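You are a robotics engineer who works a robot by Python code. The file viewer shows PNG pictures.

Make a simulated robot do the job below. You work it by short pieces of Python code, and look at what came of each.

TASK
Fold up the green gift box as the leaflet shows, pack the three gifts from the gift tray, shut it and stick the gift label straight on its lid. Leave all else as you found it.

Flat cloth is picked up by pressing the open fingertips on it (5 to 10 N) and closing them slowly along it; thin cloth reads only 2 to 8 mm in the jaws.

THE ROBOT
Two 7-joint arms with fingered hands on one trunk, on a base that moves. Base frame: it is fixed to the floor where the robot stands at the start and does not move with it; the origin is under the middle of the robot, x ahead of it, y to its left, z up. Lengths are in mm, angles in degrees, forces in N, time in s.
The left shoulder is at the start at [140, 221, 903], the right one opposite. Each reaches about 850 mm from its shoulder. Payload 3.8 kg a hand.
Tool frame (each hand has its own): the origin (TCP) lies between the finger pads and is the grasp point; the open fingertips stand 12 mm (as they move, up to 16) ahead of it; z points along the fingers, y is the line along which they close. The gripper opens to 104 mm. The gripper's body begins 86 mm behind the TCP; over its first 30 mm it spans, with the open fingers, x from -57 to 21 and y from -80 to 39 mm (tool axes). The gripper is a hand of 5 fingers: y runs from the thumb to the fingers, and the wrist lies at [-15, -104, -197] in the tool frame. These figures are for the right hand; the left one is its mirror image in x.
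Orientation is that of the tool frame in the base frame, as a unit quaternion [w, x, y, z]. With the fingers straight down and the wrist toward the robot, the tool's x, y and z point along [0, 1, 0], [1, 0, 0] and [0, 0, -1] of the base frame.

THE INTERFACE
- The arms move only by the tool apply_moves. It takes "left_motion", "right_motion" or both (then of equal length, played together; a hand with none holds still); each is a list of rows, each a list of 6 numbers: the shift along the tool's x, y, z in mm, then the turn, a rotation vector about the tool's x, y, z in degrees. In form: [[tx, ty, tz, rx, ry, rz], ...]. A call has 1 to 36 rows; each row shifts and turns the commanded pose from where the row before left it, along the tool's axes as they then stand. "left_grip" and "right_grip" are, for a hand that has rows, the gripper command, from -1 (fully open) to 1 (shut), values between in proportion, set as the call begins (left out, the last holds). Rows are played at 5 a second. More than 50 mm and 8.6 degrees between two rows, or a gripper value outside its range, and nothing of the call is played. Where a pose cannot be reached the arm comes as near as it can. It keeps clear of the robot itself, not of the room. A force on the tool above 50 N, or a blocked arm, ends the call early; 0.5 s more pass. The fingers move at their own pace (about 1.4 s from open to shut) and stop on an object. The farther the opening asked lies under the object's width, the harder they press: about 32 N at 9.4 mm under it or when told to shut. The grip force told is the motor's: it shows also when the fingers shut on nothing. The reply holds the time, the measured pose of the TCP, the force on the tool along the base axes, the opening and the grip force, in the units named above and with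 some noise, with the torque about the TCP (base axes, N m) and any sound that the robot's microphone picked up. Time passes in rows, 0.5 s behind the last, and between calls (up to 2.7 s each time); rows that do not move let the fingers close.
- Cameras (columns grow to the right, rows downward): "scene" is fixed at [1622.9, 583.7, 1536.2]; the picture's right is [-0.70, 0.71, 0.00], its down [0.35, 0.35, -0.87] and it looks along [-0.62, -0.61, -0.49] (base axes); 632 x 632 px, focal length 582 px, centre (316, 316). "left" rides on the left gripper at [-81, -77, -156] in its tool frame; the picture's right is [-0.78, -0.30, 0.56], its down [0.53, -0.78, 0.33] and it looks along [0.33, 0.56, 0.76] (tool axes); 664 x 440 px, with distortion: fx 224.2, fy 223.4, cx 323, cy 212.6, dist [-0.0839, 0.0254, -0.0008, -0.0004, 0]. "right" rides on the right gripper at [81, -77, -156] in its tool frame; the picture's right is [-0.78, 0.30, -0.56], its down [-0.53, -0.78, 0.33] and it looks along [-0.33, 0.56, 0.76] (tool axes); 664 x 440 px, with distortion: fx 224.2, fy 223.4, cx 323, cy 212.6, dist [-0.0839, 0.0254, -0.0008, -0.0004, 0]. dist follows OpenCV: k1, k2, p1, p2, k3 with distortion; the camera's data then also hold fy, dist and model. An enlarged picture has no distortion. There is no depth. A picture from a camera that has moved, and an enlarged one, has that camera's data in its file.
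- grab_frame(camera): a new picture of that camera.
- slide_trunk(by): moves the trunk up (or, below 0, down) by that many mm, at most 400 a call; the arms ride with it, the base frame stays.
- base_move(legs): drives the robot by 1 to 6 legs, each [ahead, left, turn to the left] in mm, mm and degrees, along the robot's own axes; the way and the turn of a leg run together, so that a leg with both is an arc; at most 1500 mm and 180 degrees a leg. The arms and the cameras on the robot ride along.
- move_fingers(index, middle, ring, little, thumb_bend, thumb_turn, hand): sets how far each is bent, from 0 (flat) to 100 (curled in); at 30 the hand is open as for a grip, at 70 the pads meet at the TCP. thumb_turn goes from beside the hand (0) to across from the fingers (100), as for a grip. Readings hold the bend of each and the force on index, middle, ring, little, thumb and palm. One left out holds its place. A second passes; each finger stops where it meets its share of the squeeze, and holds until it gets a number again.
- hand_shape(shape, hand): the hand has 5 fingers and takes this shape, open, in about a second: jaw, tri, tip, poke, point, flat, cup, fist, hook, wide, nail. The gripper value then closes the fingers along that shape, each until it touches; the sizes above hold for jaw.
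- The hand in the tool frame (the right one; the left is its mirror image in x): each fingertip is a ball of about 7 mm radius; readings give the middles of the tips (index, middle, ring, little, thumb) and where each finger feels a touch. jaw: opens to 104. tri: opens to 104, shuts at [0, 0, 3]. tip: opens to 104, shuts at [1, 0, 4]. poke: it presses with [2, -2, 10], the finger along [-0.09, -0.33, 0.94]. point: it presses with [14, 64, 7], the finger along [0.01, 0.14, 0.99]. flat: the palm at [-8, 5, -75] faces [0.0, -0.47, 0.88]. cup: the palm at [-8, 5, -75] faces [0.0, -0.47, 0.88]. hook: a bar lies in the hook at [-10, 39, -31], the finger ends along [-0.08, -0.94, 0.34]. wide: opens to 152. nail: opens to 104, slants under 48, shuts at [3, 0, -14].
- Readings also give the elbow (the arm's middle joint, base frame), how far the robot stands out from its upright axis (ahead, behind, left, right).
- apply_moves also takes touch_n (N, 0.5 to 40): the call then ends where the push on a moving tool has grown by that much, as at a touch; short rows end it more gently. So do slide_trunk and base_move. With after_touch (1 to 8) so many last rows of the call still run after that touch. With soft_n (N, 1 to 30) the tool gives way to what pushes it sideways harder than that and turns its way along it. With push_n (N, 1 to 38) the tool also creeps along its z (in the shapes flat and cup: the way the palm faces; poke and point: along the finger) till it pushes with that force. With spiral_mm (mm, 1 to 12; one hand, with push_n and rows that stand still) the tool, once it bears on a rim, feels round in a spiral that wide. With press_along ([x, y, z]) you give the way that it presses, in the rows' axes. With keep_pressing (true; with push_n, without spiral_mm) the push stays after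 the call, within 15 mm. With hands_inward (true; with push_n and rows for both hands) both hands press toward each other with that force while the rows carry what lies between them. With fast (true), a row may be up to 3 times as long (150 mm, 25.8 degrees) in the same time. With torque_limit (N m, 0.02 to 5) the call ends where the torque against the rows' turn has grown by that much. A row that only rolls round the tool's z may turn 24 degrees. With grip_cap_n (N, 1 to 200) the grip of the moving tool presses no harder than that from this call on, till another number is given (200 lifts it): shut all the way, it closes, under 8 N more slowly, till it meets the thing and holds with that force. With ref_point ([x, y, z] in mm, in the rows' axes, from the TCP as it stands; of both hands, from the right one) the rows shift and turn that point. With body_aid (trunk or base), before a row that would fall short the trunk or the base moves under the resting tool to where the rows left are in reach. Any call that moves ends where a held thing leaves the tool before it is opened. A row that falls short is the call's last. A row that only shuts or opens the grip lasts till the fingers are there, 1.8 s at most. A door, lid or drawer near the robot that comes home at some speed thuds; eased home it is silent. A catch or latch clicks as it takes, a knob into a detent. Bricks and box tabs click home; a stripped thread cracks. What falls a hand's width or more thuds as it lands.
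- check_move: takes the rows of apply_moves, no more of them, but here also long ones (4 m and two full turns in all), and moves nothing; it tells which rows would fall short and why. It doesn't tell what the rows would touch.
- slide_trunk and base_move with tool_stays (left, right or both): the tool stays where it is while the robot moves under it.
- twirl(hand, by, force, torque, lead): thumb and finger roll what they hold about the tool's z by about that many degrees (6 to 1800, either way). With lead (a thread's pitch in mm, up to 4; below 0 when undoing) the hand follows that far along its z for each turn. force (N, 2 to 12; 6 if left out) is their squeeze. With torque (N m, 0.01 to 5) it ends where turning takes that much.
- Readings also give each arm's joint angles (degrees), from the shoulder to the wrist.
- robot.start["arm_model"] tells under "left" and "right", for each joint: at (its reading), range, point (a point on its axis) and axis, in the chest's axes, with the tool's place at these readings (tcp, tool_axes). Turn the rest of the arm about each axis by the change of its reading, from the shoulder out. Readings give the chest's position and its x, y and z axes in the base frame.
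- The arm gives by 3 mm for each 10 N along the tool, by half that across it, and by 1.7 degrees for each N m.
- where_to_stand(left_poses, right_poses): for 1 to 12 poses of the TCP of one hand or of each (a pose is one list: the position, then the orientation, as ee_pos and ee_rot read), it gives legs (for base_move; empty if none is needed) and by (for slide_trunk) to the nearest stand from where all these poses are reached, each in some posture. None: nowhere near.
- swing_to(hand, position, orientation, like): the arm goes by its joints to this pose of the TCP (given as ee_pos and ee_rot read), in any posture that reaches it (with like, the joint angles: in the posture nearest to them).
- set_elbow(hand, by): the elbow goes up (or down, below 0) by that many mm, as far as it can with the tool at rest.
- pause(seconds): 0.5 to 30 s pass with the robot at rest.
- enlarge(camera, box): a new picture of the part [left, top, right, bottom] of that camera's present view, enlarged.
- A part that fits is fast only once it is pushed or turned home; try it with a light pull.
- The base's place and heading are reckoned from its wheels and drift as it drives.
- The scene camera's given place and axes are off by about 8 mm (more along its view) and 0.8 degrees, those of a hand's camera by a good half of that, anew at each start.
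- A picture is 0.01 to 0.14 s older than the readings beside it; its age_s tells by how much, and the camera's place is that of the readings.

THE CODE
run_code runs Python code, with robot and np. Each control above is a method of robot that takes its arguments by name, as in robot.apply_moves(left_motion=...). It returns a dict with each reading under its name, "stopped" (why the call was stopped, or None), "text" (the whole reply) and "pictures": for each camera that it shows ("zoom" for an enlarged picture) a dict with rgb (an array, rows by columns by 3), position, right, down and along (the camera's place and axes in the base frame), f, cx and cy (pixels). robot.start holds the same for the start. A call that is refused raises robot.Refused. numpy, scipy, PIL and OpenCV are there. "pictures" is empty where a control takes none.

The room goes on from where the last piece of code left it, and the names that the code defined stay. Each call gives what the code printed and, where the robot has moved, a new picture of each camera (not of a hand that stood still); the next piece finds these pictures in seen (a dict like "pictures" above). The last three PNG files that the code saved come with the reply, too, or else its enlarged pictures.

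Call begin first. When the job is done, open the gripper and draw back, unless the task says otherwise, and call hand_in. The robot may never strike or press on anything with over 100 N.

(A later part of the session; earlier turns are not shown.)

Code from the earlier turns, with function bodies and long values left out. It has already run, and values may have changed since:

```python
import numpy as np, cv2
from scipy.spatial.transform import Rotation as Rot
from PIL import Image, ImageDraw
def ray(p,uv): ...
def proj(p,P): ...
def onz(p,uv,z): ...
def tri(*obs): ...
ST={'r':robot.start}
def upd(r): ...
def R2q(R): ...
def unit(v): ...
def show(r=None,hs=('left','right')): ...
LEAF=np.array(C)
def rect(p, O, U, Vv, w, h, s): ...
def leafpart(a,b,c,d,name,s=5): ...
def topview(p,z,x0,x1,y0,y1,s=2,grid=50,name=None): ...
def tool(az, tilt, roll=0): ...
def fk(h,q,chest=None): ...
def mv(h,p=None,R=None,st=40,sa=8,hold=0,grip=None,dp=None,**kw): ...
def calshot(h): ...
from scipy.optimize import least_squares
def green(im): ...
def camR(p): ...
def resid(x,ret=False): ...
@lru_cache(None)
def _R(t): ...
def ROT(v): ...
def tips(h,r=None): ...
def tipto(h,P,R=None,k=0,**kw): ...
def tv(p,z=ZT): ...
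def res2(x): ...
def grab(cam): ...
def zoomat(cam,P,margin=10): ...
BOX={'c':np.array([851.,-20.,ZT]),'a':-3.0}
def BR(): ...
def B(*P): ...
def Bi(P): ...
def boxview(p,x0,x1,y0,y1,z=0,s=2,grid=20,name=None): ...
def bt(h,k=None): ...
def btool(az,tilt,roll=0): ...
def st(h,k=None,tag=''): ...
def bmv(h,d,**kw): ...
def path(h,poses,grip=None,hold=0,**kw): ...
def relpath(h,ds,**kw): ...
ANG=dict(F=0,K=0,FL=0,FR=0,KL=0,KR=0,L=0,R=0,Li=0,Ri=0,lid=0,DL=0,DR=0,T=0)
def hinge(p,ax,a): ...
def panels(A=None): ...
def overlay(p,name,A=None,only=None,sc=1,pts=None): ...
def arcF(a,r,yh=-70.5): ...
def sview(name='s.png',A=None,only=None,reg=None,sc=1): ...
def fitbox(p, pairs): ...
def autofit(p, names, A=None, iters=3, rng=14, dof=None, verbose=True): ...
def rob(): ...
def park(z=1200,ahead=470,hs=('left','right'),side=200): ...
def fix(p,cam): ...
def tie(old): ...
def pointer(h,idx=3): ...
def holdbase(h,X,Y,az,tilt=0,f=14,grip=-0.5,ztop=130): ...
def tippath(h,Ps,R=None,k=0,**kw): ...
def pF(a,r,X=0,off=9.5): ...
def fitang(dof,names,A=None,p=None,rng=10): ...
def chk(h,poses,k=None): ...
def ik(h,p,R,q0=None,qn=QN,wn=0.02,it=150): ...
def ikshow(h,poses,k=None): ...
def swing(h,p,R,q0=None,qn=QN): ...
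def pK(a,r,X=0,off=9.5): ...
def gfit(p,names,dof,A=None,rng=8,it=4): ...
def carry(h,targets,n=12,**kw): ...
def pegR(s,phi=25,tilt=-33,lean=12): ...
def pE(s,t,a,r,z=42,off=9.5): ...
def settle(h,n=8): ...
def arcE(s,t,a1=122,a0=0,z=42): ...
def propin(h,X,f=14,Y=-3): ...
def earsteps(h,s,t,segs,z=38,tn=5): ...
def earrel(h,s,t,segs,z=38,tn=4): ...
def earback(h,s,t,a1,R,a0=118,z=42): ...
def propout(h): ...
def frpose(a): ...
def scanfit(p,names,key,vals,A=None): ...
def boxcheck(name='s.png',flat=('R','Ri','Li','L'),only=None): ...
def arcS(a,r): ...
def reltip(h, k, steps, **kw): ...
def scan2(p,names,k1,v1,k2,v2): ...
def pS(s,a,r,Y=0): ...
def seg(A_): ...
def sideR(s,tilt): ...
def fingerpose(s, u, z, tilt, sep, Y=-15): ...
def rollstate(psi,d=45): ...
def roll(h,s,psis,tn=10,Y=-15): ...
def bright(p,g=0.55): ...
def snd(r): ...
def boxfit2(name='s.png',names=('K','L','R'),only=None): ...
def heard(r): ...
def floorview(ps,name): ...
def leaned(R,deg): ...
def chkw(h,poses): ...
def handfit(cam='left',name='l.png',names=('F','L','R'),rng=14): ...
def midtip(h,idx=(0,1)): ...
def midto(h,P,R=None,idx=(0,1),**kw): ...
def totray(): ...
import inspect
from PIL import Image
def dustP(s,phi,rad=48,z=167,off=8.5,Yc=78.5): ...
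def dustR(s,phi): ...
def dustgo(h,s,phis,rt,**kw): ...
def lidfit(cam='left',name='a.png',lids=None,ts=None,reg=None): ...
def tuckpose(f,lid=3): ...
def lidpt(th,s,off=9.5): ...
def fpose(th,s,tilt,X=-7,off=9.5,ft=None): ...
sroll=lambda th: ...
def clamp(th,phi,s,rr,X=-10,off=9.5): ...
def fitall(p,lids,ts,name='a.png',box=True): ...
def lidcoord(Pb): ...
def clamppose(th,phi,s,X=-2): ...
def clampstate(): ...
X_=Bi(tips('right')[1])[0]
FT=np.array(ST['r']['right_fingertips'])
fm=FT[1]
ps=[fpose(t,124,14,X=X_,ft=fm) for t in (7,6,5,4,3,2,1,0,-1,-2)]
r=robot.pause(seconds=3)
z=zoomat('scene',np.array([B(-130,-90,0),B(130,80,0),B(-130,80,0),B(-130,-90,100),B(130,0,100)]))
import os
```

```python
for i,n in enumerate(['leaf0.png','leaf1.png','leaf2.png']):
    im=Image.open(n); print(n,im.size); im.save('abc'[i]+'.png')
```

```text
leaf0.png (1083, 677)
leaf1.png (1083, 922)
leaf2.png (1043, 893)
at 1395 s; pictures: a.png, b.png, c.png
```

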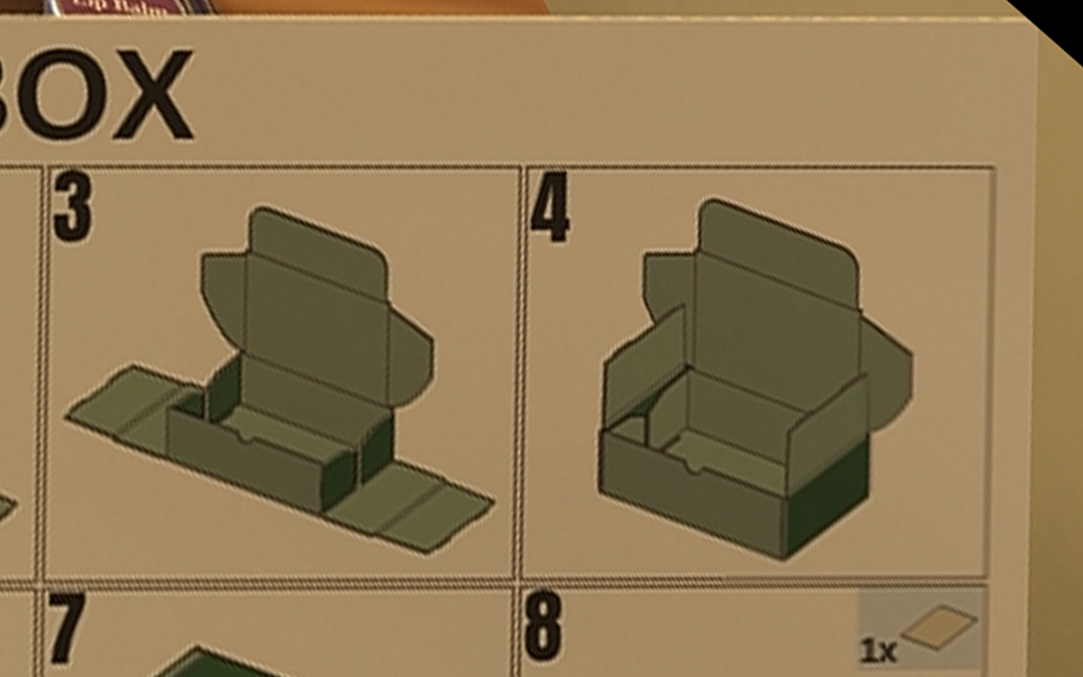

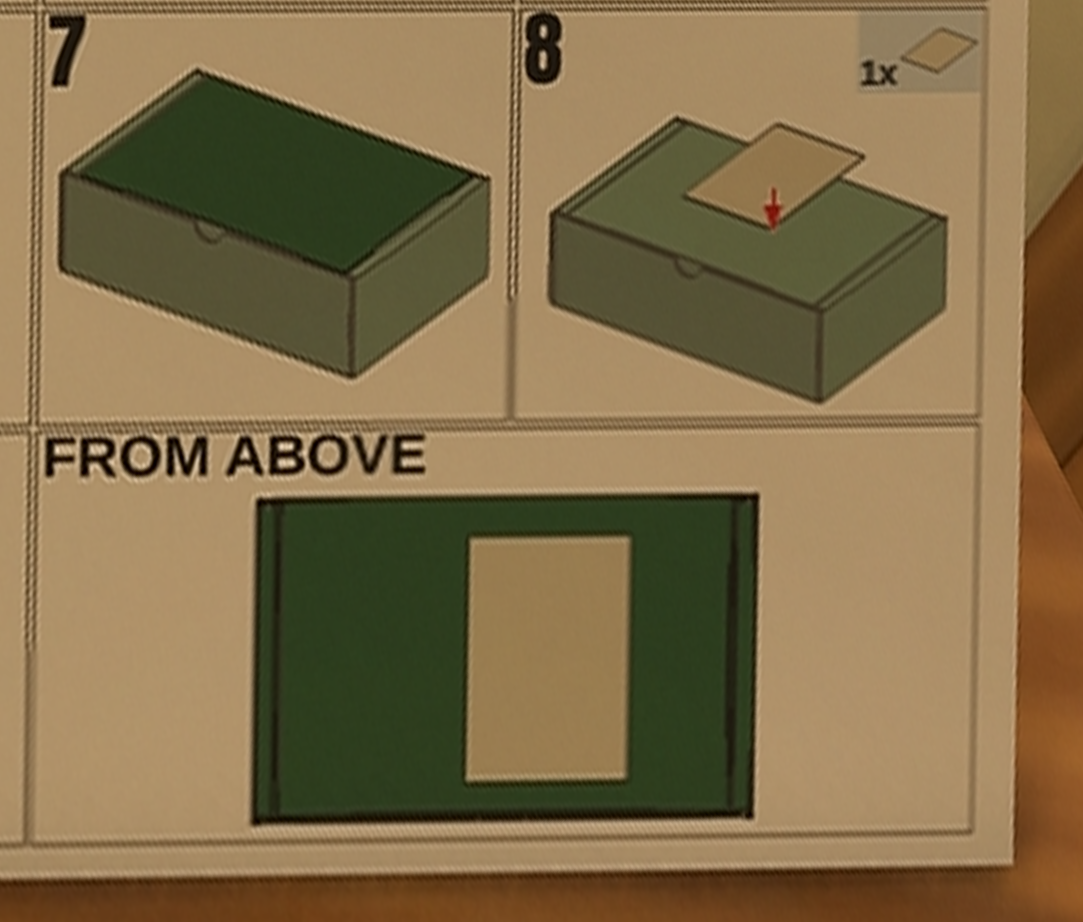

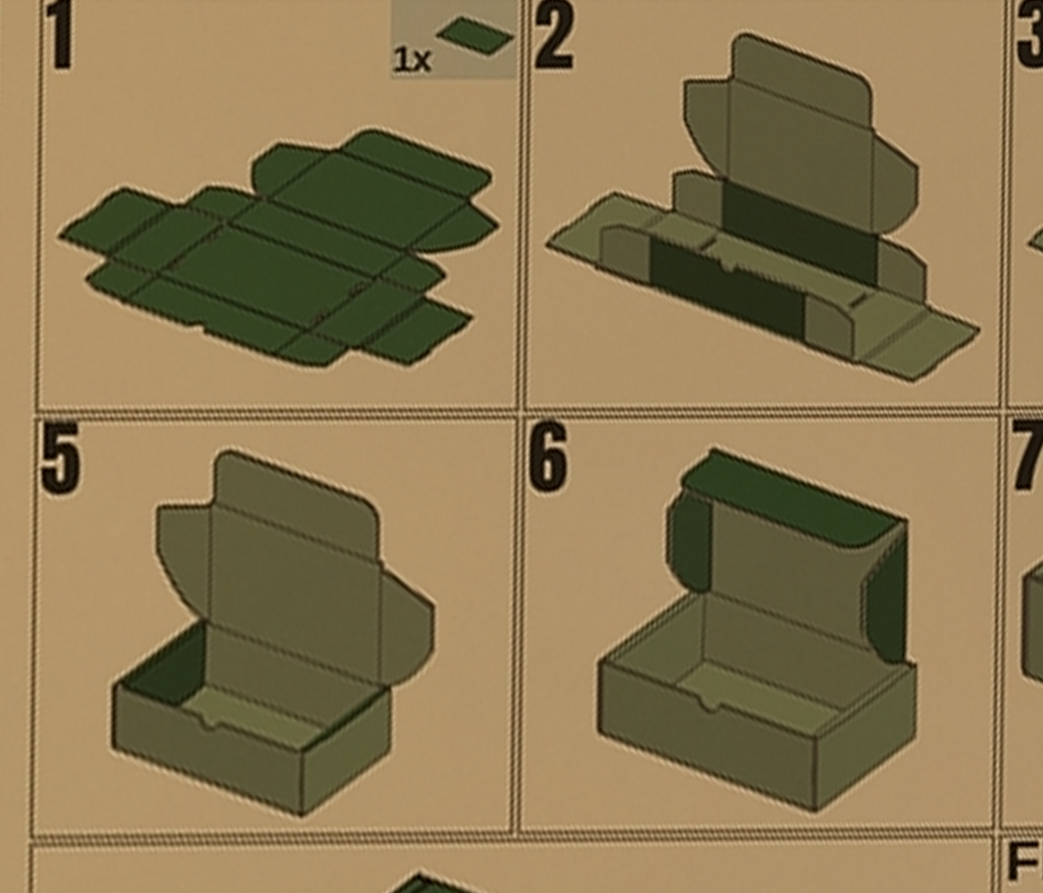

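```python
ANG['lid']=92; ANG['T']=88
handfit(names=('F','L'),rng=10)
r=robot.hand_shape(shape='jaw',hand='right');upd(r)
Pv=np.array([720,-430,1040.]); Rv=tool(50,35)
print(chkw('right',[(np.array([720,-250,1150.]),tool(20,15)),(Pv,Rv)]))
r=mv('right',np.array([720,-250,1150.]),tool(20,15),st=35)
r=mv('right',Pv,Rv,st=25,hold=2)
show(); print(r['right_joint angles'],r['right_elbow'])
z=zoomat('right',np.array([[620,-330,880],[760,-330,880],[620,-160,960],[760,-160,960],[620,-330,960]]))
Image.fromarray(z['rgb']).resize((1328,880)).save('a.png')
z=zoomat('scene',np.array([[620,-330,900],[760,-330,900],[620,-160,960],[760,-160,960],[620,-330,960]]))
Image.fromarray(z['rgb']).save('b.png')
```

```text
fit [794.6  34.4 -89.6] n 132 med 0.55
every row is in reach
True
t=1403.1 stopped=None
 left p=[ 783.1  223.1 1052.3] z=[0.36, -0.35, -0.86] y=[0.61, -0.61, 0.5] F=[0.  0.  0.6] open=0.0 gf=0.1 ff=[0.1 0.  0.1 0.1 0.  0.1]
 right p=[ 718.4 -428.1 1039.1] z=[0.36, 0.44, -0.82] y=[0.52, 0.63, 0.57] F=[0.3 0.2 0.7] open=103.8 gf=0.0 ff=[0. 0. 0. 0. 0. 0.]
[-1.4, 79.5, -15.9, 70.9, -15.2, 64.1, 75.7] [321.2, -468.5, 1256.3]
at 1403 s; pictures: scene, right, l.png, a.png, b.png
```

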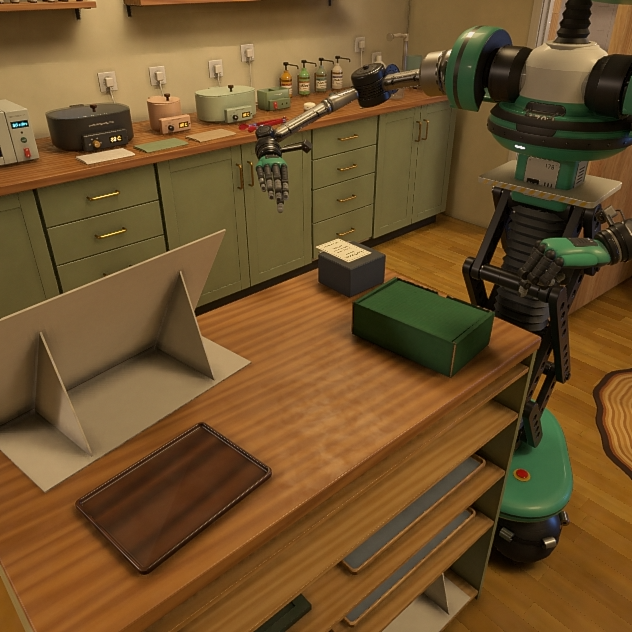

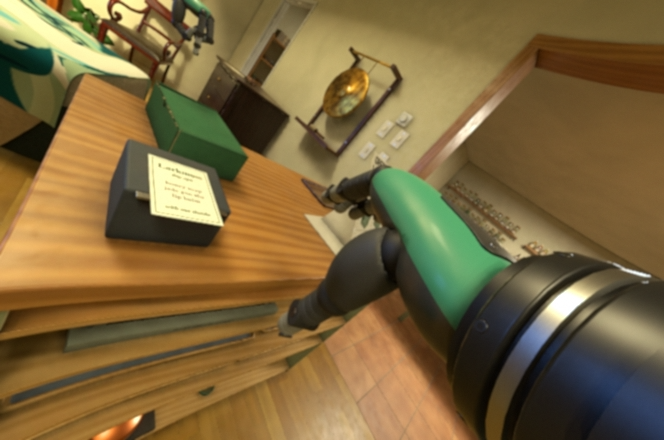

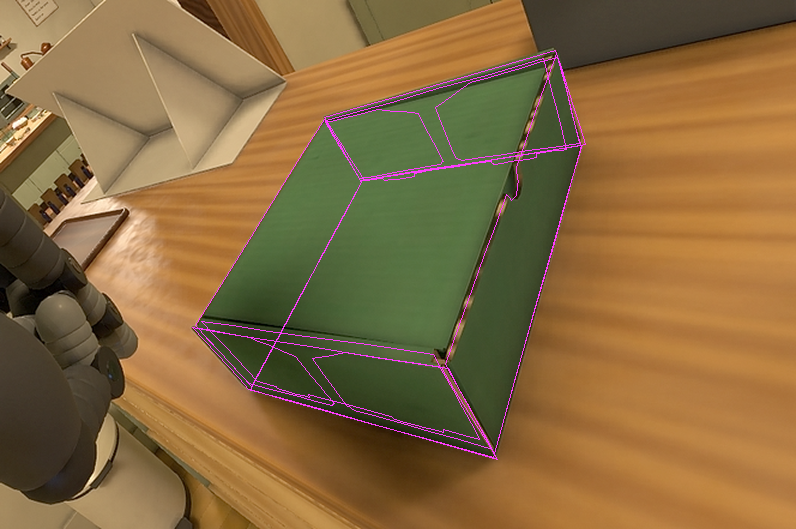

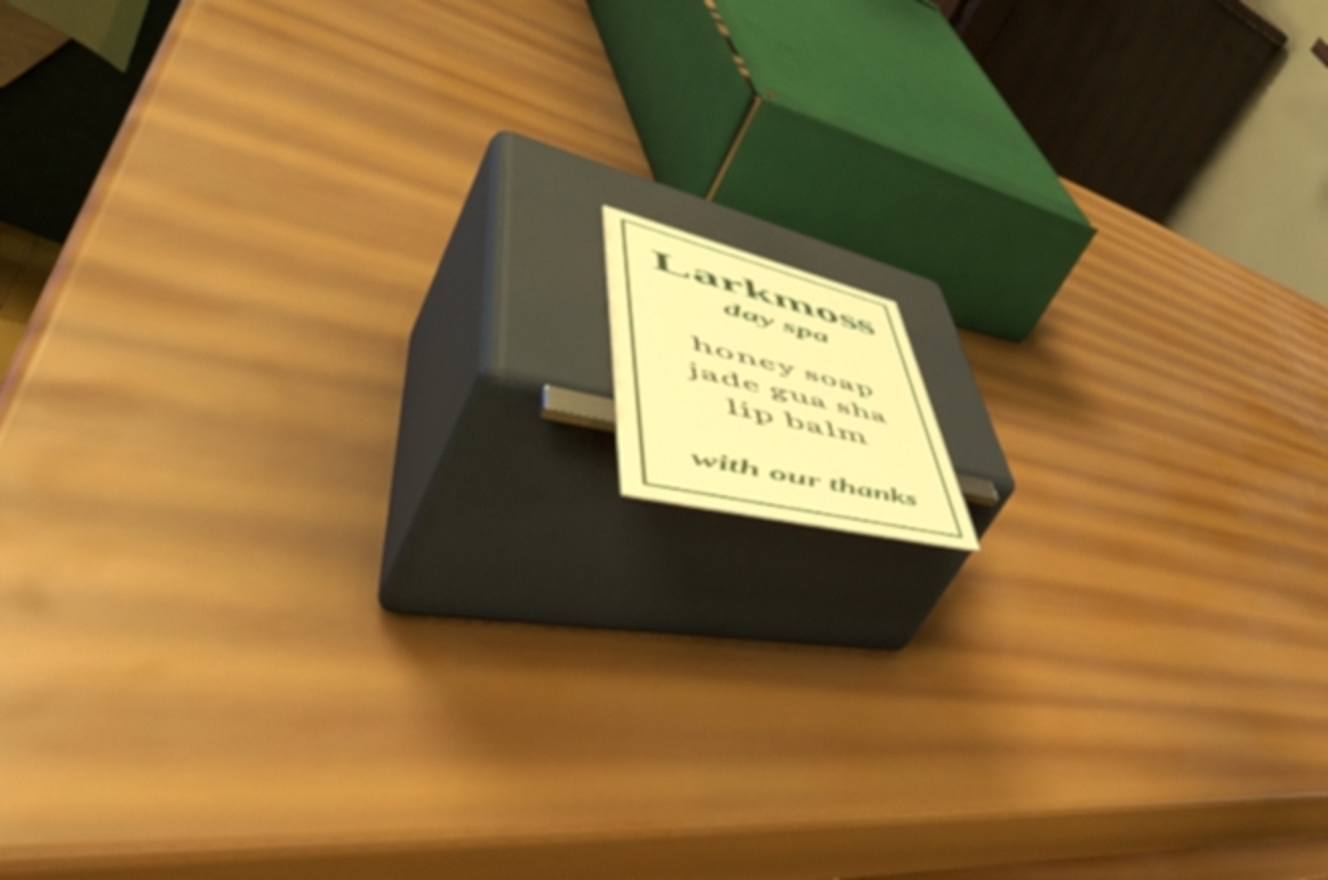

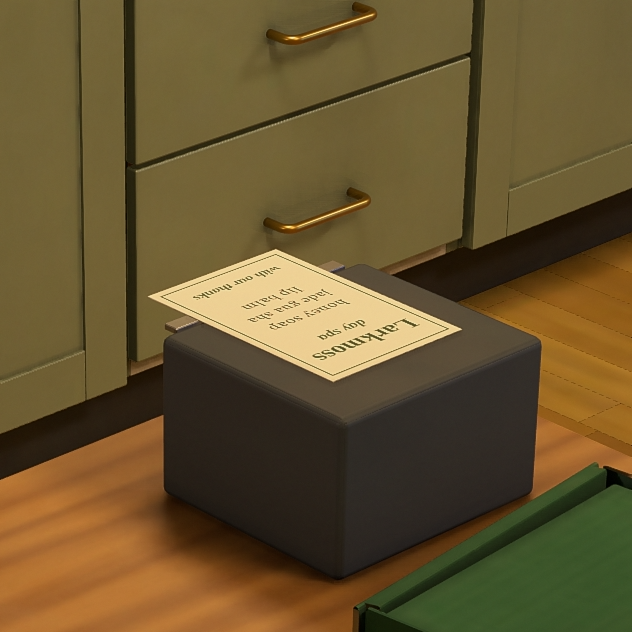

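```python
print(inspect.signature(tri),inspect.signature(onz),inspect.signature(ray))
zr=zoomat('right',np.array([[620,-330,880],[760,-330,880],[620,-160,960],[760,-160,960],[620,-330,960]]))
zs=zoomat('scene',np.array([[620,-330,900],[760,-330,900],[620,-160,960],[760,-160,960],[620,-330,960]]))
ur=np.array([(603,205),(893,300),(978,550),(621,496)])/2.
us=np.array([(461,329),(333,382),(148,297),(276,250)],float)
LC=[]
for a,b in zip(ur,us):
    try: t=tri([(zr,a),(zs,b)])
    except Exception as e:
        print(e); break
    print(t); LC.append(t[0] if isinstance(t,tuple) else t)
```

```text
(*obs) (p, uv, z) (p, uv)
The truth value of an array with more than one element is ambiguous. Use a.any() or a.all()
at 1403 s; pictures: 1267_zoom.png, 1269_zoom.png
```

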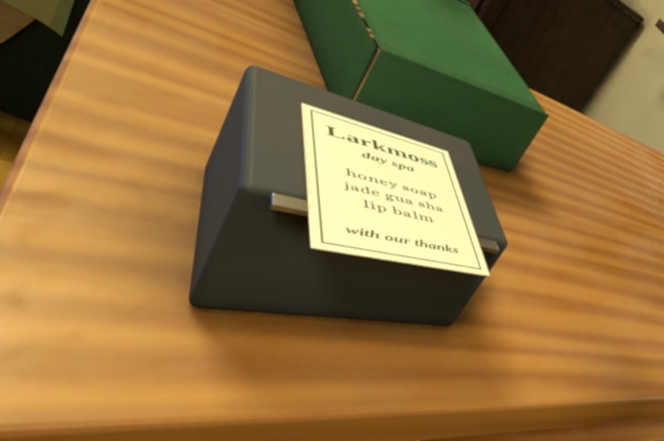

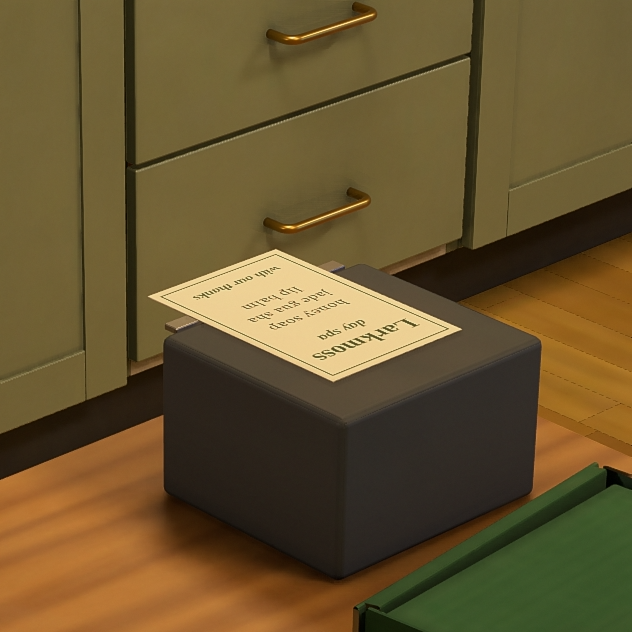

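```python
LC=[]
for a,b in zip(ur,us):
    t=tri((zr,a),(zs,b)); print(t); LC.append(t[0] if isinstance(t,tuple) else t)
LC=np.array(LC); print([np.linalg.norm(LC[i]-LC[(i+1)%4]).round(1) for i in range(4)])
for zz in (950,952,954,956):
    Q=np.array([onz(zr,a,zz) for a in ur]); print(zz,Q[:,:2].round(1).tolist(),[np.linalg.norm(Q[i]-Q[(i+1)%4]).round(1) for i in range(4)])
print('plate',onz(zr,(541/2,413/2),951),onz(zr,(545/2,385/2),951),onz(zr,(998/2,500/2),951), tri((zr,(998/2,500/2)),(zs,(166,324))))
topview(zr,952,600,780,-340,-150,s=5,grid=20,name='a.png')
```

```text
(array([ 657.9, -193.8,  954.1]), array([0.6, 0.6]))
(array([ 732.6, -201.7,  953.9]), array([0.7, 0.7]))
(array([ 719.8, -314.6,  953.7]), array([0.9, 0.9]))
(array([ 645. , -306.3,  953.4]), array([0.9, 0.9]))
[np.float64(75.1), np.float64(113.7), np.float64(75.3), np.float64(113.2)]
950 [[660.4, -187.4], [736.7, -195.7], [723.8, -311.5], [647.1, -303.3]] [np.float64(76.8), np.float64(116.5), np.float64(77.1), np.float64(116.7)]
952 [[659.3, -191.0], [734.7, -199.1], [721.9, -313.6], [646.2, -305.6]] [np.float64(75.9), np.float64(115.2), np.float64(76.2), np.float64(115.3)]
954 [[658.2, -194.5], [732.7, -202.6], [720.1, -315.7], [645.2, -307.8]] [np.float64(75.0), np.float64(113.8), np.float64(75.3), np.float64(114.0)]
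956 [[657.1, -198.1], [730.7, -206.1], [718.3, -317.9], [644.3, -310.0]] [np.float64(74.1), np.float64(112.5), np.float64(74.4), np.float64(112.6)]
plate [ 636.4 -281.2  951. ] [ 638.2 -271.6  951. ] [ 736.9 -291.3  951. ] (array([ 734.3, -292.1,  952.7]), array([1.5, 1.5]))
at 1403 s; pictures: a.png
```

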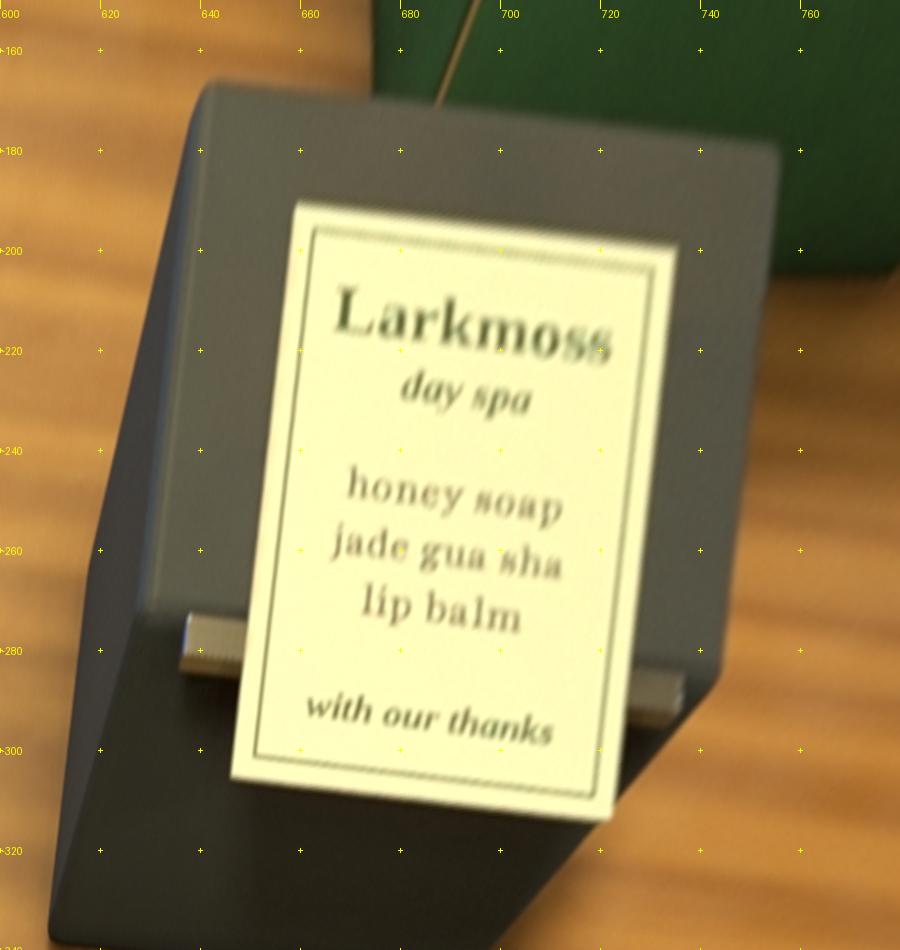

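```python
LB=(LC[2]+LC[3])/2; LT_=(LC[0]+LC[1])/2; LU=unit(LT_-LB); LU[2]=0; LH=np.degrees(np.arctan2(LU[1],LU[0])); print(LB,LH)
LB[2]=953.8
def labpose(d,tilt=86,dz=0):
    R=tool(LH,tilt); return (LB+LU*d+np.array([0,0,dz])-R@np.array([-2,0,3.5]),R)
def pl(PR): return list(map(float,PR[0]))+list(map(float,R2q(PR[1])))
poses=[labpose(-50),labpose(10),labpose(-20,80,60)]
print(robot.where_to_stand(right_poses=[pl(q) for q in poses])['text'])
place=[(B(20,-42,115),btool(90,66)),(B(20,-70,130),btool(90,66))]
print(robot.where_to_stand(right_poses=[pl(q) for q in poses+place])['text'])
print(robot.where_to_stand(right_poses=[pl(q) for q in place])['text'])
print([ (j['range']) for j in robot.start['arm_model']['right']['joints']] if 'joints' in robot.start['arm_model']['right'] else robot.start['arm_model']['right'])
```

```text
[ 682.4 -310.5  953.6] 83.52195068634238
legs: []
by: -300.0
legs: [[-75.0, -75.0, 0.0]]
by: -300.0
legs: []
by: 0.0
{'at': [155.08, 56.13, -65.12, 83.83, 87.4, -115.17, 27.19], 'range': [[-66.0, 170.0], [-23.0, 147.0], [-147.0, 147.0], [2.0, 144.0], [-164.0, 164.0], [-115.0, 115.0], [-172.0, 172.0]], 'point': [[39.5, -152.0, 0.1], [39.5, -221.1, 0.1], [60.1, -293.8, 44.4], [106.1, -448.6, 173.2], [109.1, -431.2, 280.8], [100.4, -338.9, 483.7], [150.1, -338.9, 460.1]], 'axis': [[0.0, -1.0, 0.0], [0.9071, 0.0, -0.4209], [0.2346, -0.8303, 0.5056], [-0.9699, -0.2345, 0.065], [-0.039, 0.4135, 0.9097], [0.196, -0.8895, 0.4128], [0.9034, 0.0001, -0.4288]], 'slides': [False, False, False, False, False, False, False], 'tcp': [284.4, -323.9, 357.3], 'tool_axes': [[-0.0001, 1.0, 0.0], [0.8861, 0.0, 0.4634], [0.4634, 0.0001, -0.8861]]}
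at 1403 s; pictures: scene
```

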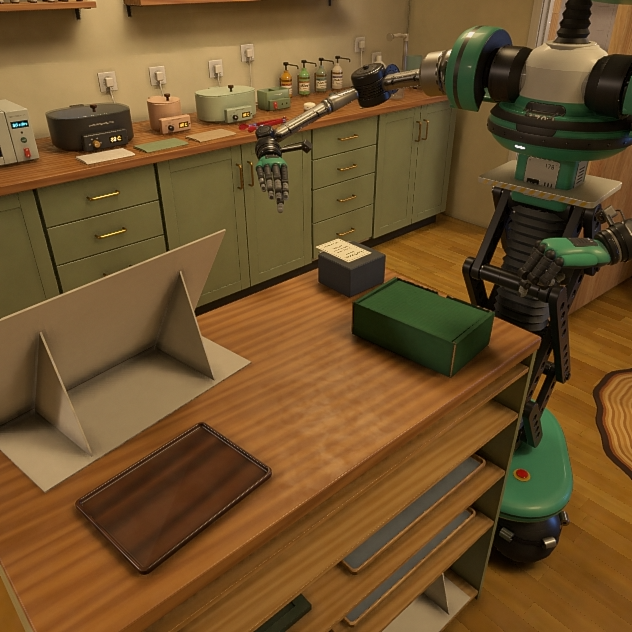

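```python
Image.fromarray(robot.start['pictures']['scene']['rgb']).save('a.png')
print({k:robot.start[k] for k in robot.start if k in ('stands out','chest position','trunk travel left (down, up)','chest axes')})
print({k:ST['r'][k] for k in ST['r'] if k in ('stands out','chest position','trunk travel left (down, up)','chest axes')})
def ikoff(PR,off,q0=None):
    out=ik('right',PR[0]-np.array(off),PR[1],q0)
    return out
print(ikoff(labpose(10),[0,0,-250]))
```

```text
{'trunk travel left (down, up)': [-25.0, 431.0], 'stands out': [641.0, 316.0, 419.0, 520.0], 'chest position': [104.3, -0.5, 922.6], 'chest axes': [[0.8861, 0.0, -0.4635], [0.0, 1.0, 0.0], [0.4635, 0.0, 0.8861]]}
{'trunk travel left (down, up)': [-391.0, 65.0], 'stands out': [529.0, 389.0, 568.0, 679.0], 'chest position': [263.3, 38.9, 1318.9], 'chest axes': [[0.9998, -0.0165, -0.013], [0.0165, 0.9999, 0.0002], [0.013, -0.0004, 0.9999]]}
(array([  14.1,   36.7,   14.8,   72.1,  155.7, -100.3,  -75.1]), np.float64(4.823324033076557e-13), np.float64(3.9930258939565e-14), array([[ 300.3, -113.7, 1318.5],
       [ 299.1, -182.8, 1318.4],
       [ 314.5, -235.3, 1250. ],
       [ 377. , -364.5, 1101.4],
       [ 469.5, -420.6, 1088.1],
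       [ 673.1, -508.2, 1113.6],
       [ 678.3, -462.4, 1143.5]]))
at 1403 s; pictures: a.png
```

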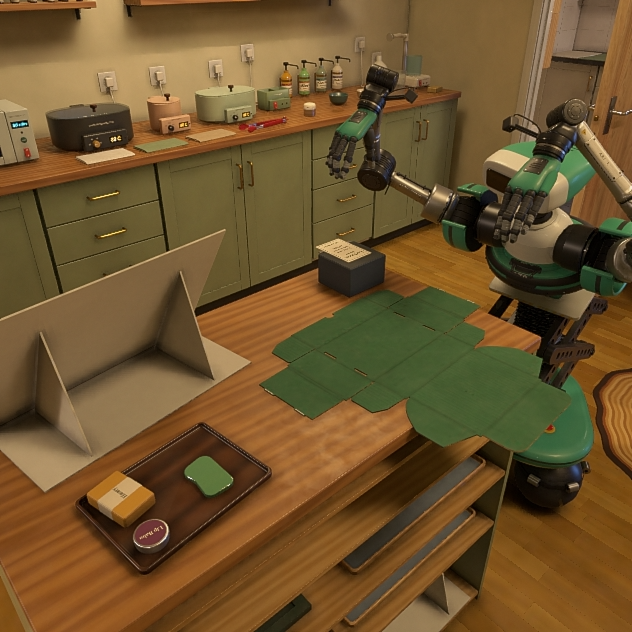

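```python
ps=grab('scene'); print('door',onz(ps,(550,322),0),'rug',onz(ps,(597,400),0),'counter',onz(ps,(440,222),0))
def tryoff(PR,off,q0=None):
    q,e1,e2,J=ik('right',PR[0]-np.array(off),PR[1],q0)
    print(off,q.round(0),'err',round(e1),round(e2,1),'elbow',(J[3]+off).round(0),'wrist',(J[5]+off).round(0))
    return q
for off in ([-25,-330,-200],[-25,-400,-200],[-25,-400,-130],[0,-450,-200]):
    tryoff(labpose(10),np.array(off,float))
for off in ([-100,0,-200],[-120,100,-200],[-120,100,-130],[-60,-60,-200]):
    tryoff(place[0],np.array(off,float))
print(ST['r']['right_joint angles'])
```

```text
door [-962.1 -258.3    0. ] rug [-494.5  139.3    0. ] counter [-1752.6 -1385.7     0. ]
[ -25. -330. -200.] [  14.   22.  -22.   92.  149.  -64. -100.] err 0 0.0 elbow [ 360. -611.  856.] wrist [ 673. -508.  864.]
[ -25. -400. -200.] [  16.   15.  -29.   90.  146.  -58. -103.] err 0 0.0 elbow [ 375. -649.  851.] wrist [ 673. -508.  864.]
[ -25. -400. -130.] [  16.   13.  -31.   78.  148.  -67. -113.] err 0 0.0 elbow [ 375. -637.  918.] wrist [ 673. -508.  864.]
[   0. -450. -200.] [  15.   12.  -34.   93.  143.  -53. -106.] err 0 0.0 elbow [ 392. -679.  844.] wrist [ 673. -508.  864.]
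[-100.    0. -200.] [ 39.  25. -60. 111. -50. -63.  78.] err 0 0.0 elbow [ 379. -286.  910.] wrist [530.  -2. 982.]
[-120.  100. -200.] [ 30.  37. -46. 115. -46. -50.  81.] err 0 0.0 elbow [ 316. -243.  914.] wrist [530.  -2. 982.]
[-120.  100. -130.] [  0. -17.  -4. 108.  13.  -5. -30.] err 0 0.0 elbow [209.   3. 909.] wrist [530.  -2. 982.]
[ -60.  -60. -200.] [ 41.  18. -68. 111. -53. -73.  76.] err 0 0.0 elbow [ 433. -308.  908.] wrist [530.  -2. 982.]
[-1.4, 79.5, -15.9, 70.9, -15.2, 64.1, 75.7]
at 1403 s; pictures: none, as the robot has not moved
```

```python
r=mv('left',np.array([790,230,1290.]),tool(-20,25),st=35); print(r['left_joint angles'])
SCBOX=(BOX['c'].copy(),BOX['a'])
r=robot.base_move(legs=[[-18,-400,1.2]]);upd(r);print(r['robot x, y, heading'],r['stopped'])
r=robot.slide_trunk(by=-200);upd(r)
show(); print(r['right_joint angles'],r['left_joint angles'],r['chest position'],r['stands out'])
print(chkw('right',[(np.array([690,-520,1010.]),tool(75,55)),labpose(-60,80,20),labpose(-50),labpose(10)]))
```

```text
[67.0, 71.9, -45.1, 125.2, 63.2, -59.4, 35.5]
[272.0, -295.6, -0.2] stopped in leg 1: the robot was blocked (the scanner: something stands in the base's way); the commanded pose is now the measured one
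t=1415.4 stopped=None
 left p=[ 770.1  -99.8 1091. ] z=[0.4, -0.14, -0.91] y=[0.85, -0.3, 0.42] F=[-0.4 -0.2  0.6] open=0.0 gf=0.1 ff=[0.  0.  0.  0.1 0.  0.1]
 right p=[ 707.5 -759.1  841.1] z=[0.36, 0.45, -0.82] y=[0.52, 0.64, 0.57] F=[-1.3  0.7  0.2] open=103.8 gf=0.1 ff=[0. 0. 0. 0. 0. 0.]
[0.8, 101.4, -34.7, 81.1, 20.8, 64.4, 53.0] [56.4, 71.1, -18.7, 134.0, 64.7, -68.3, 35.4] [295.0, -296.0, 1117.6] [529.0, 388.0, 571.0, 682.0]
every row is in reach
True
at 1415 s; pictures: scene, right, left
```

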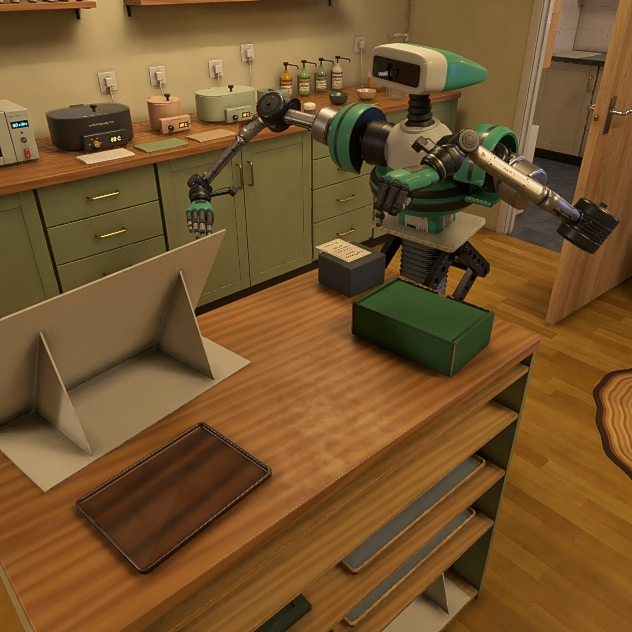

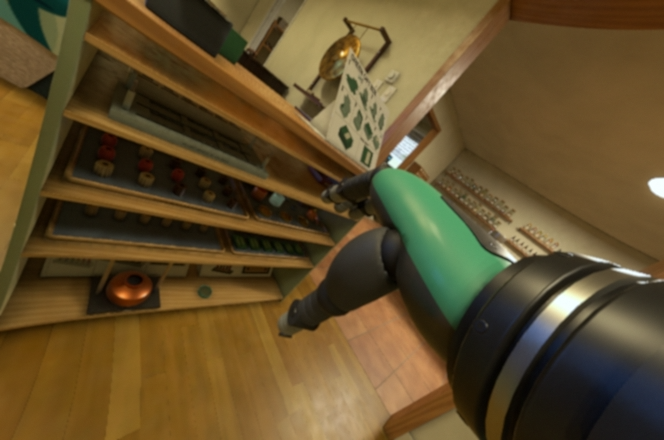

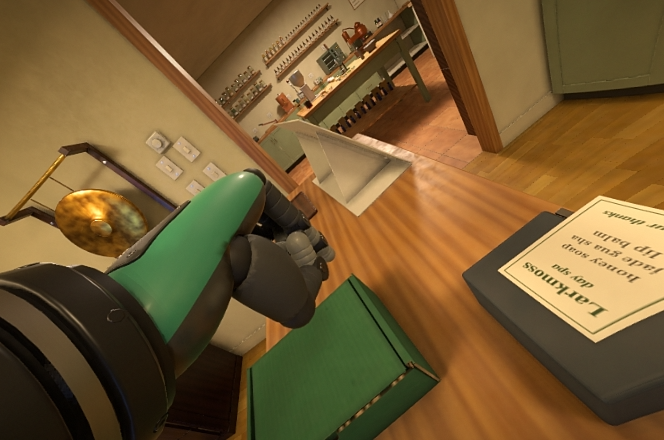

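```python
r=mv('left',np.array([790,-130,1085.]),tool(-42,25),st=20)
r=mv('right',np.array([690,-520,1010.]),tool(75,55),st=30,grip=0.3)
r=mv('right',*labpose(-70,80,30),st=20,hold=2)
show(); print(r['right_joint angles'],r['right_elbow'],r['right_fingertips'])
LREG=np.array([[620,-330,930],[760,-330,930],[620,-180,960],[760,-180,960],[620,-330,960]])
zr=zoomat('right',LREG); zl=zoomat('left',LREG)
def drawq(z,Q,name,sc=2):
    im=Image.fromarray(z['rgb']).resize((z['rgb'].shape[1]*sc,z['rgb'].shape[0]*sc),Image.BICUBIC); d=ImageDraw.Draw(im)
    for q in Q:
        u=np.array(proj(z,q)).ravel()[:2]*sc
        d.ellipse([u[0]-3,u[1]-3,u[0]+3,u[1]+3],outline=(255,0,255))
    im.save(name)
drawq(zr,LC,'a.png'); drawq(zl,LC,'b.png')
```

```text
t=1421.1 stopped=None
 left p=[ 789.5 -127.5 1084.2] z=[0.31, -0.28, -0.91] y=[0.67, -0.61, 0.42] F=[ 0.3  0.2 -0.7] open=0.0 gf=0.0 ff=[0.  0.1 0.1 0.  0.  0. ]
 right p=[ 673.3 -382.3  982.7] z=[0.11, 0.98, -0.17] y=[0.02, 0.17, 0.99] F=[ 0.9 -0.5  0.1] open=37.5 gf=0.1 ff=[0.1 0.  0.  0.  0.  0.1]
[17.6, 57.3, -27.3, 113.0, -1.8, 56.4, 66.5] [378.4, -759.0, 948.1] [[6.1, 25.0, 3.0], [-10.7, 24.7, 3.5], [-27.3, 25.3, 0.1], [-43.4, 28.1, -12.1], [0.4, -26.4, 2.7]]
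at 1421 s; pictures: scene, right, left, a.png, b.png
```

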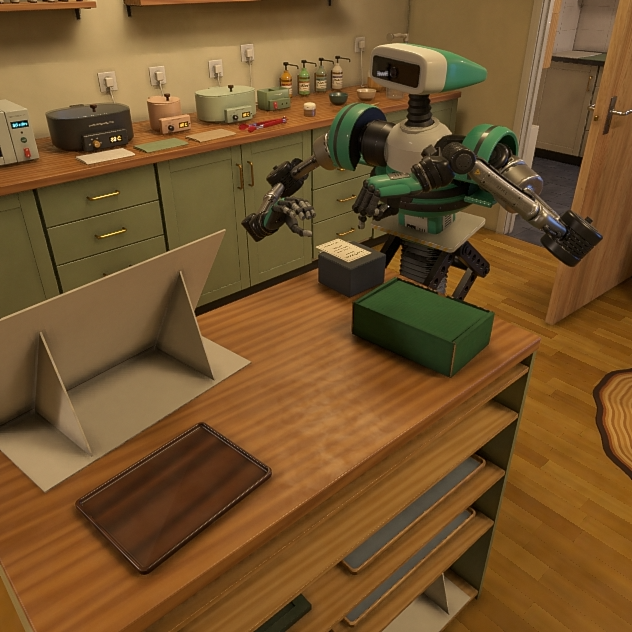

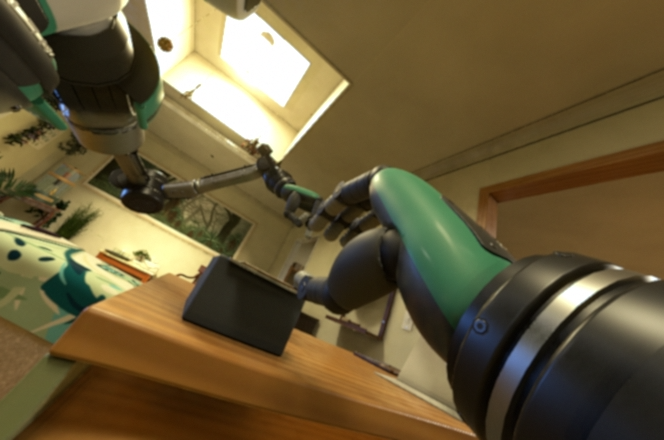

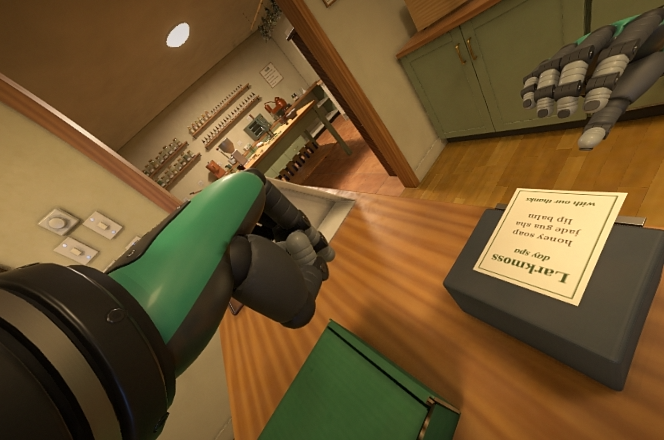

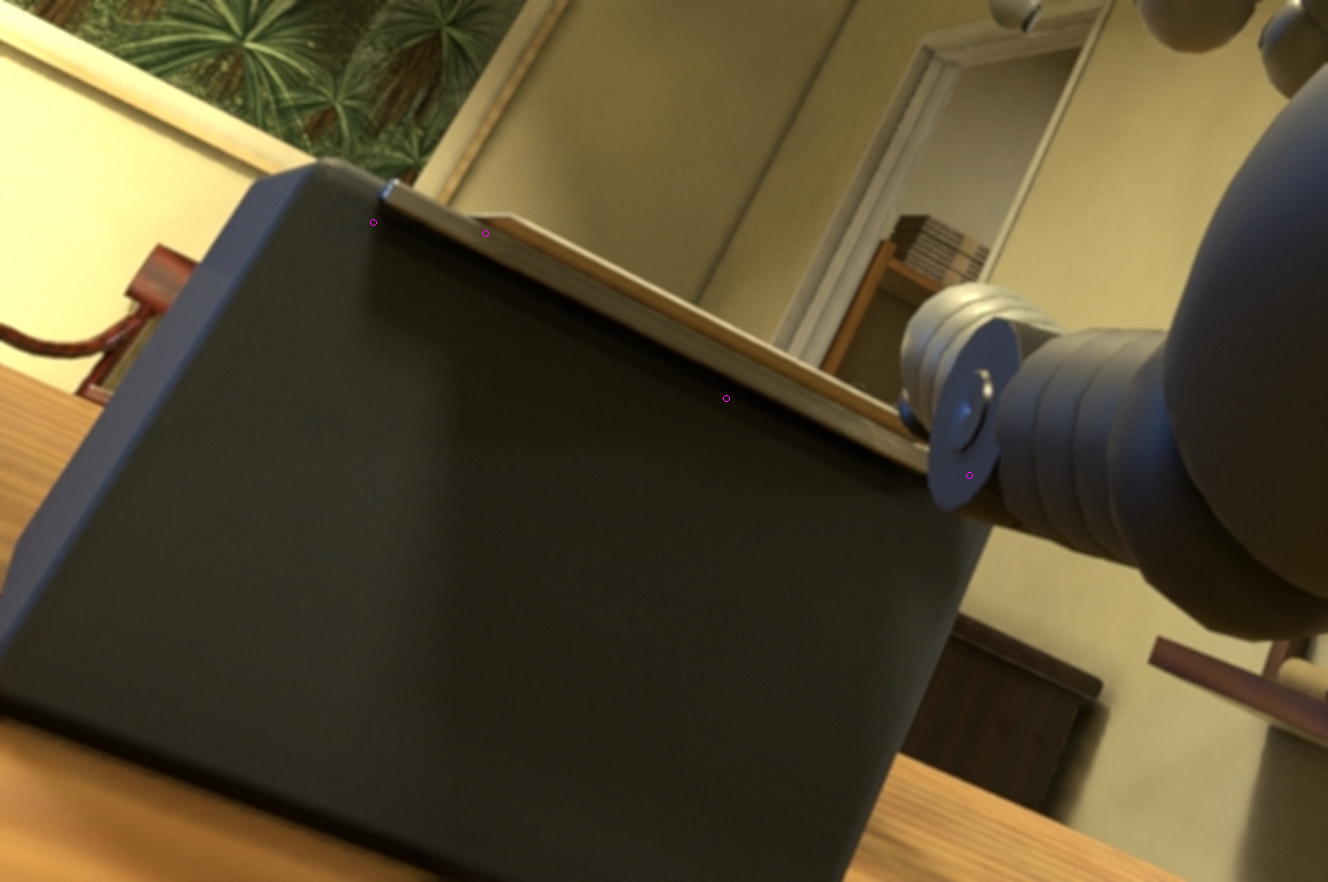

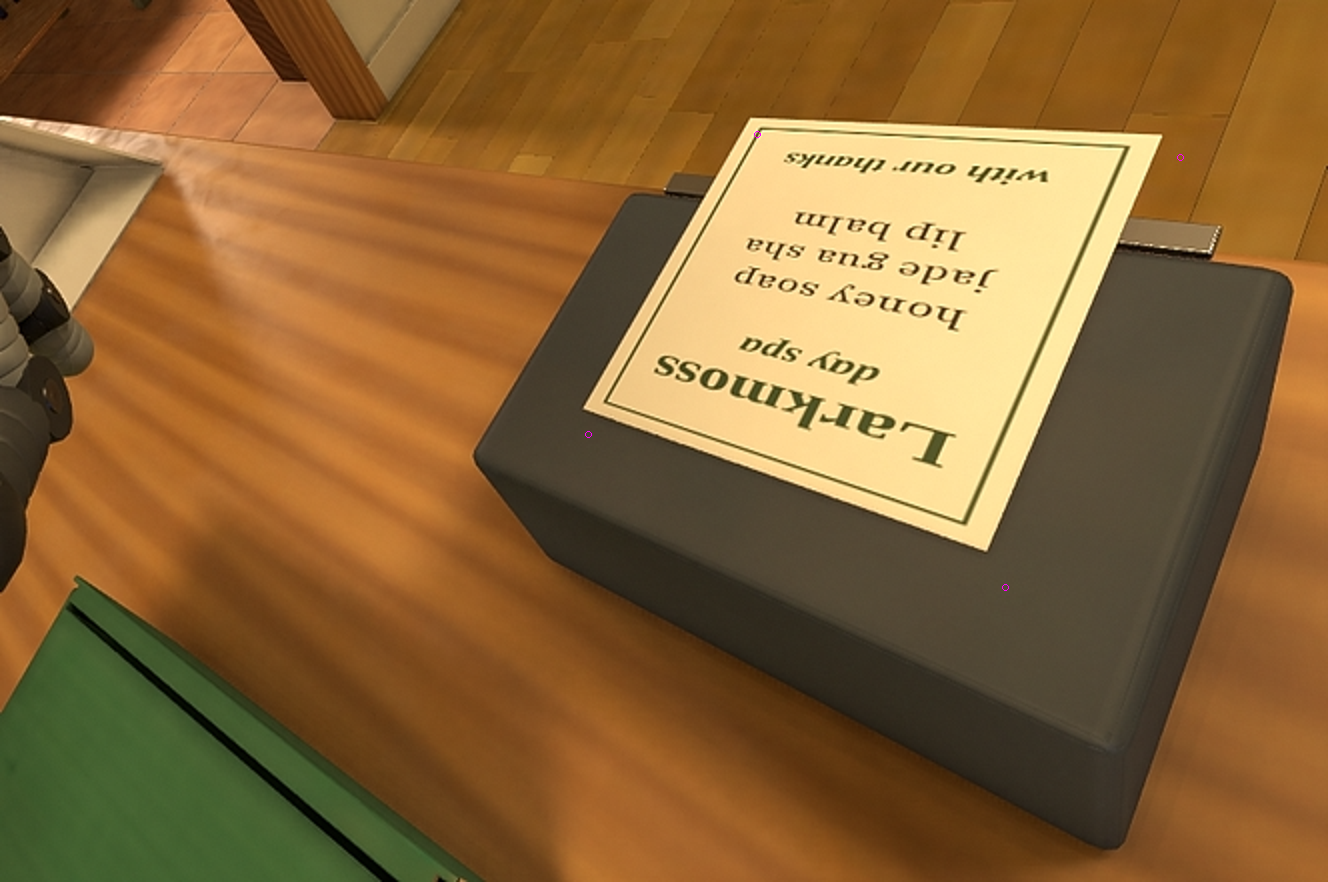

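```python
LM=np.array([[-37.5,56.75,0],[37.5,56.75,0],[37.5,-56.75,0],[-37.5,-56.75,0]])  # TL TR BR BL
def labfit(obs,x0,free=(0,1,2,5)):
    x0=np.array(x0,float)
    def pts(x): return x[:3]+(Rot.from_rotvec(np.radians([0,0,x[5]])).as_matrix()@Rot.from_euler('xy',x[3:5],degrees=True).as_matrix()@LM.T).T
    def res(v):
        x=x0.copy(); x[list(free)]=v; Q=pts(x); out=[]
        for z,i,uv in obs:
            out+=list((np.array(proj(z,Q[i])).ravel()[:2]-np.array(uv))*np.linalg.norm(Q[i]-z['position'])/z['f'])
        return out
    s=least_squares(res,x0[list(free)]); x=x0.copy(); x[list(free)]=s.x
    print('lab',x.round(1),'res mm',np.round(s.fun,1))
    return x,pts(x)
ul=np.array([(987,550),(583,408),(751,118),(1162,134)])/2.
x,Q=labfit([(zl,i,ul[i]) for i in range(4)],[689,-254,954,0,0,-6.5])
x,Q=labfit([(zl,i,ul[i]) for i in range(4)]+[(zr,3,(513/2,214/2))],[689,-254,954,0,0,-6.5])
print(Q.round(1), tri((zl,ul[3]),(zr,(513/2,214/2))))
print('plate',tri((zl,(1222/2,227/2)),(zr,(398/2,181/2))))
for k in range(5): print(k, tips('right')[k].round(1))
pL=grab('left'); drawq(pL,tips('right'),'c.png')
```

```text
lab [ 691.8 -260.7  954.4    0.     0.    -6.6] res mm [-0.3  0.3  0.5  0.4  0.3 -0.5 -0.2 -0.2]
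lab [ 691.5 -259.6  956.     0.     0.    -6.7] res mm [-0.3  1.1 -0.3  0.6  0.1 -0.9  0.8 -0.6  1.9  1.6]
[[ 660.9 -198.9  956. ]
 [ 735.3 -207.7  956. ]
 [ 722.1 -320.4  956. ]
 [ 647.6 -311.6  956. ]] (array([ 646.9, -309.8,  957. ]), array([1., 1.]))
plate (array([ 638.1, -284.5,  955.9]), array([0.9, 0.9]))
0 [ 668.  -374.4 1006.8]
1 [ 684.7 -375.8 1006.5]
2 [ 700.9 -380.9 1007.7]
3 [ 715.6 -394.2 1012.6]
4 [ 672.8 -384.1  956.2]
at 1421 s; pictures: c.png
```

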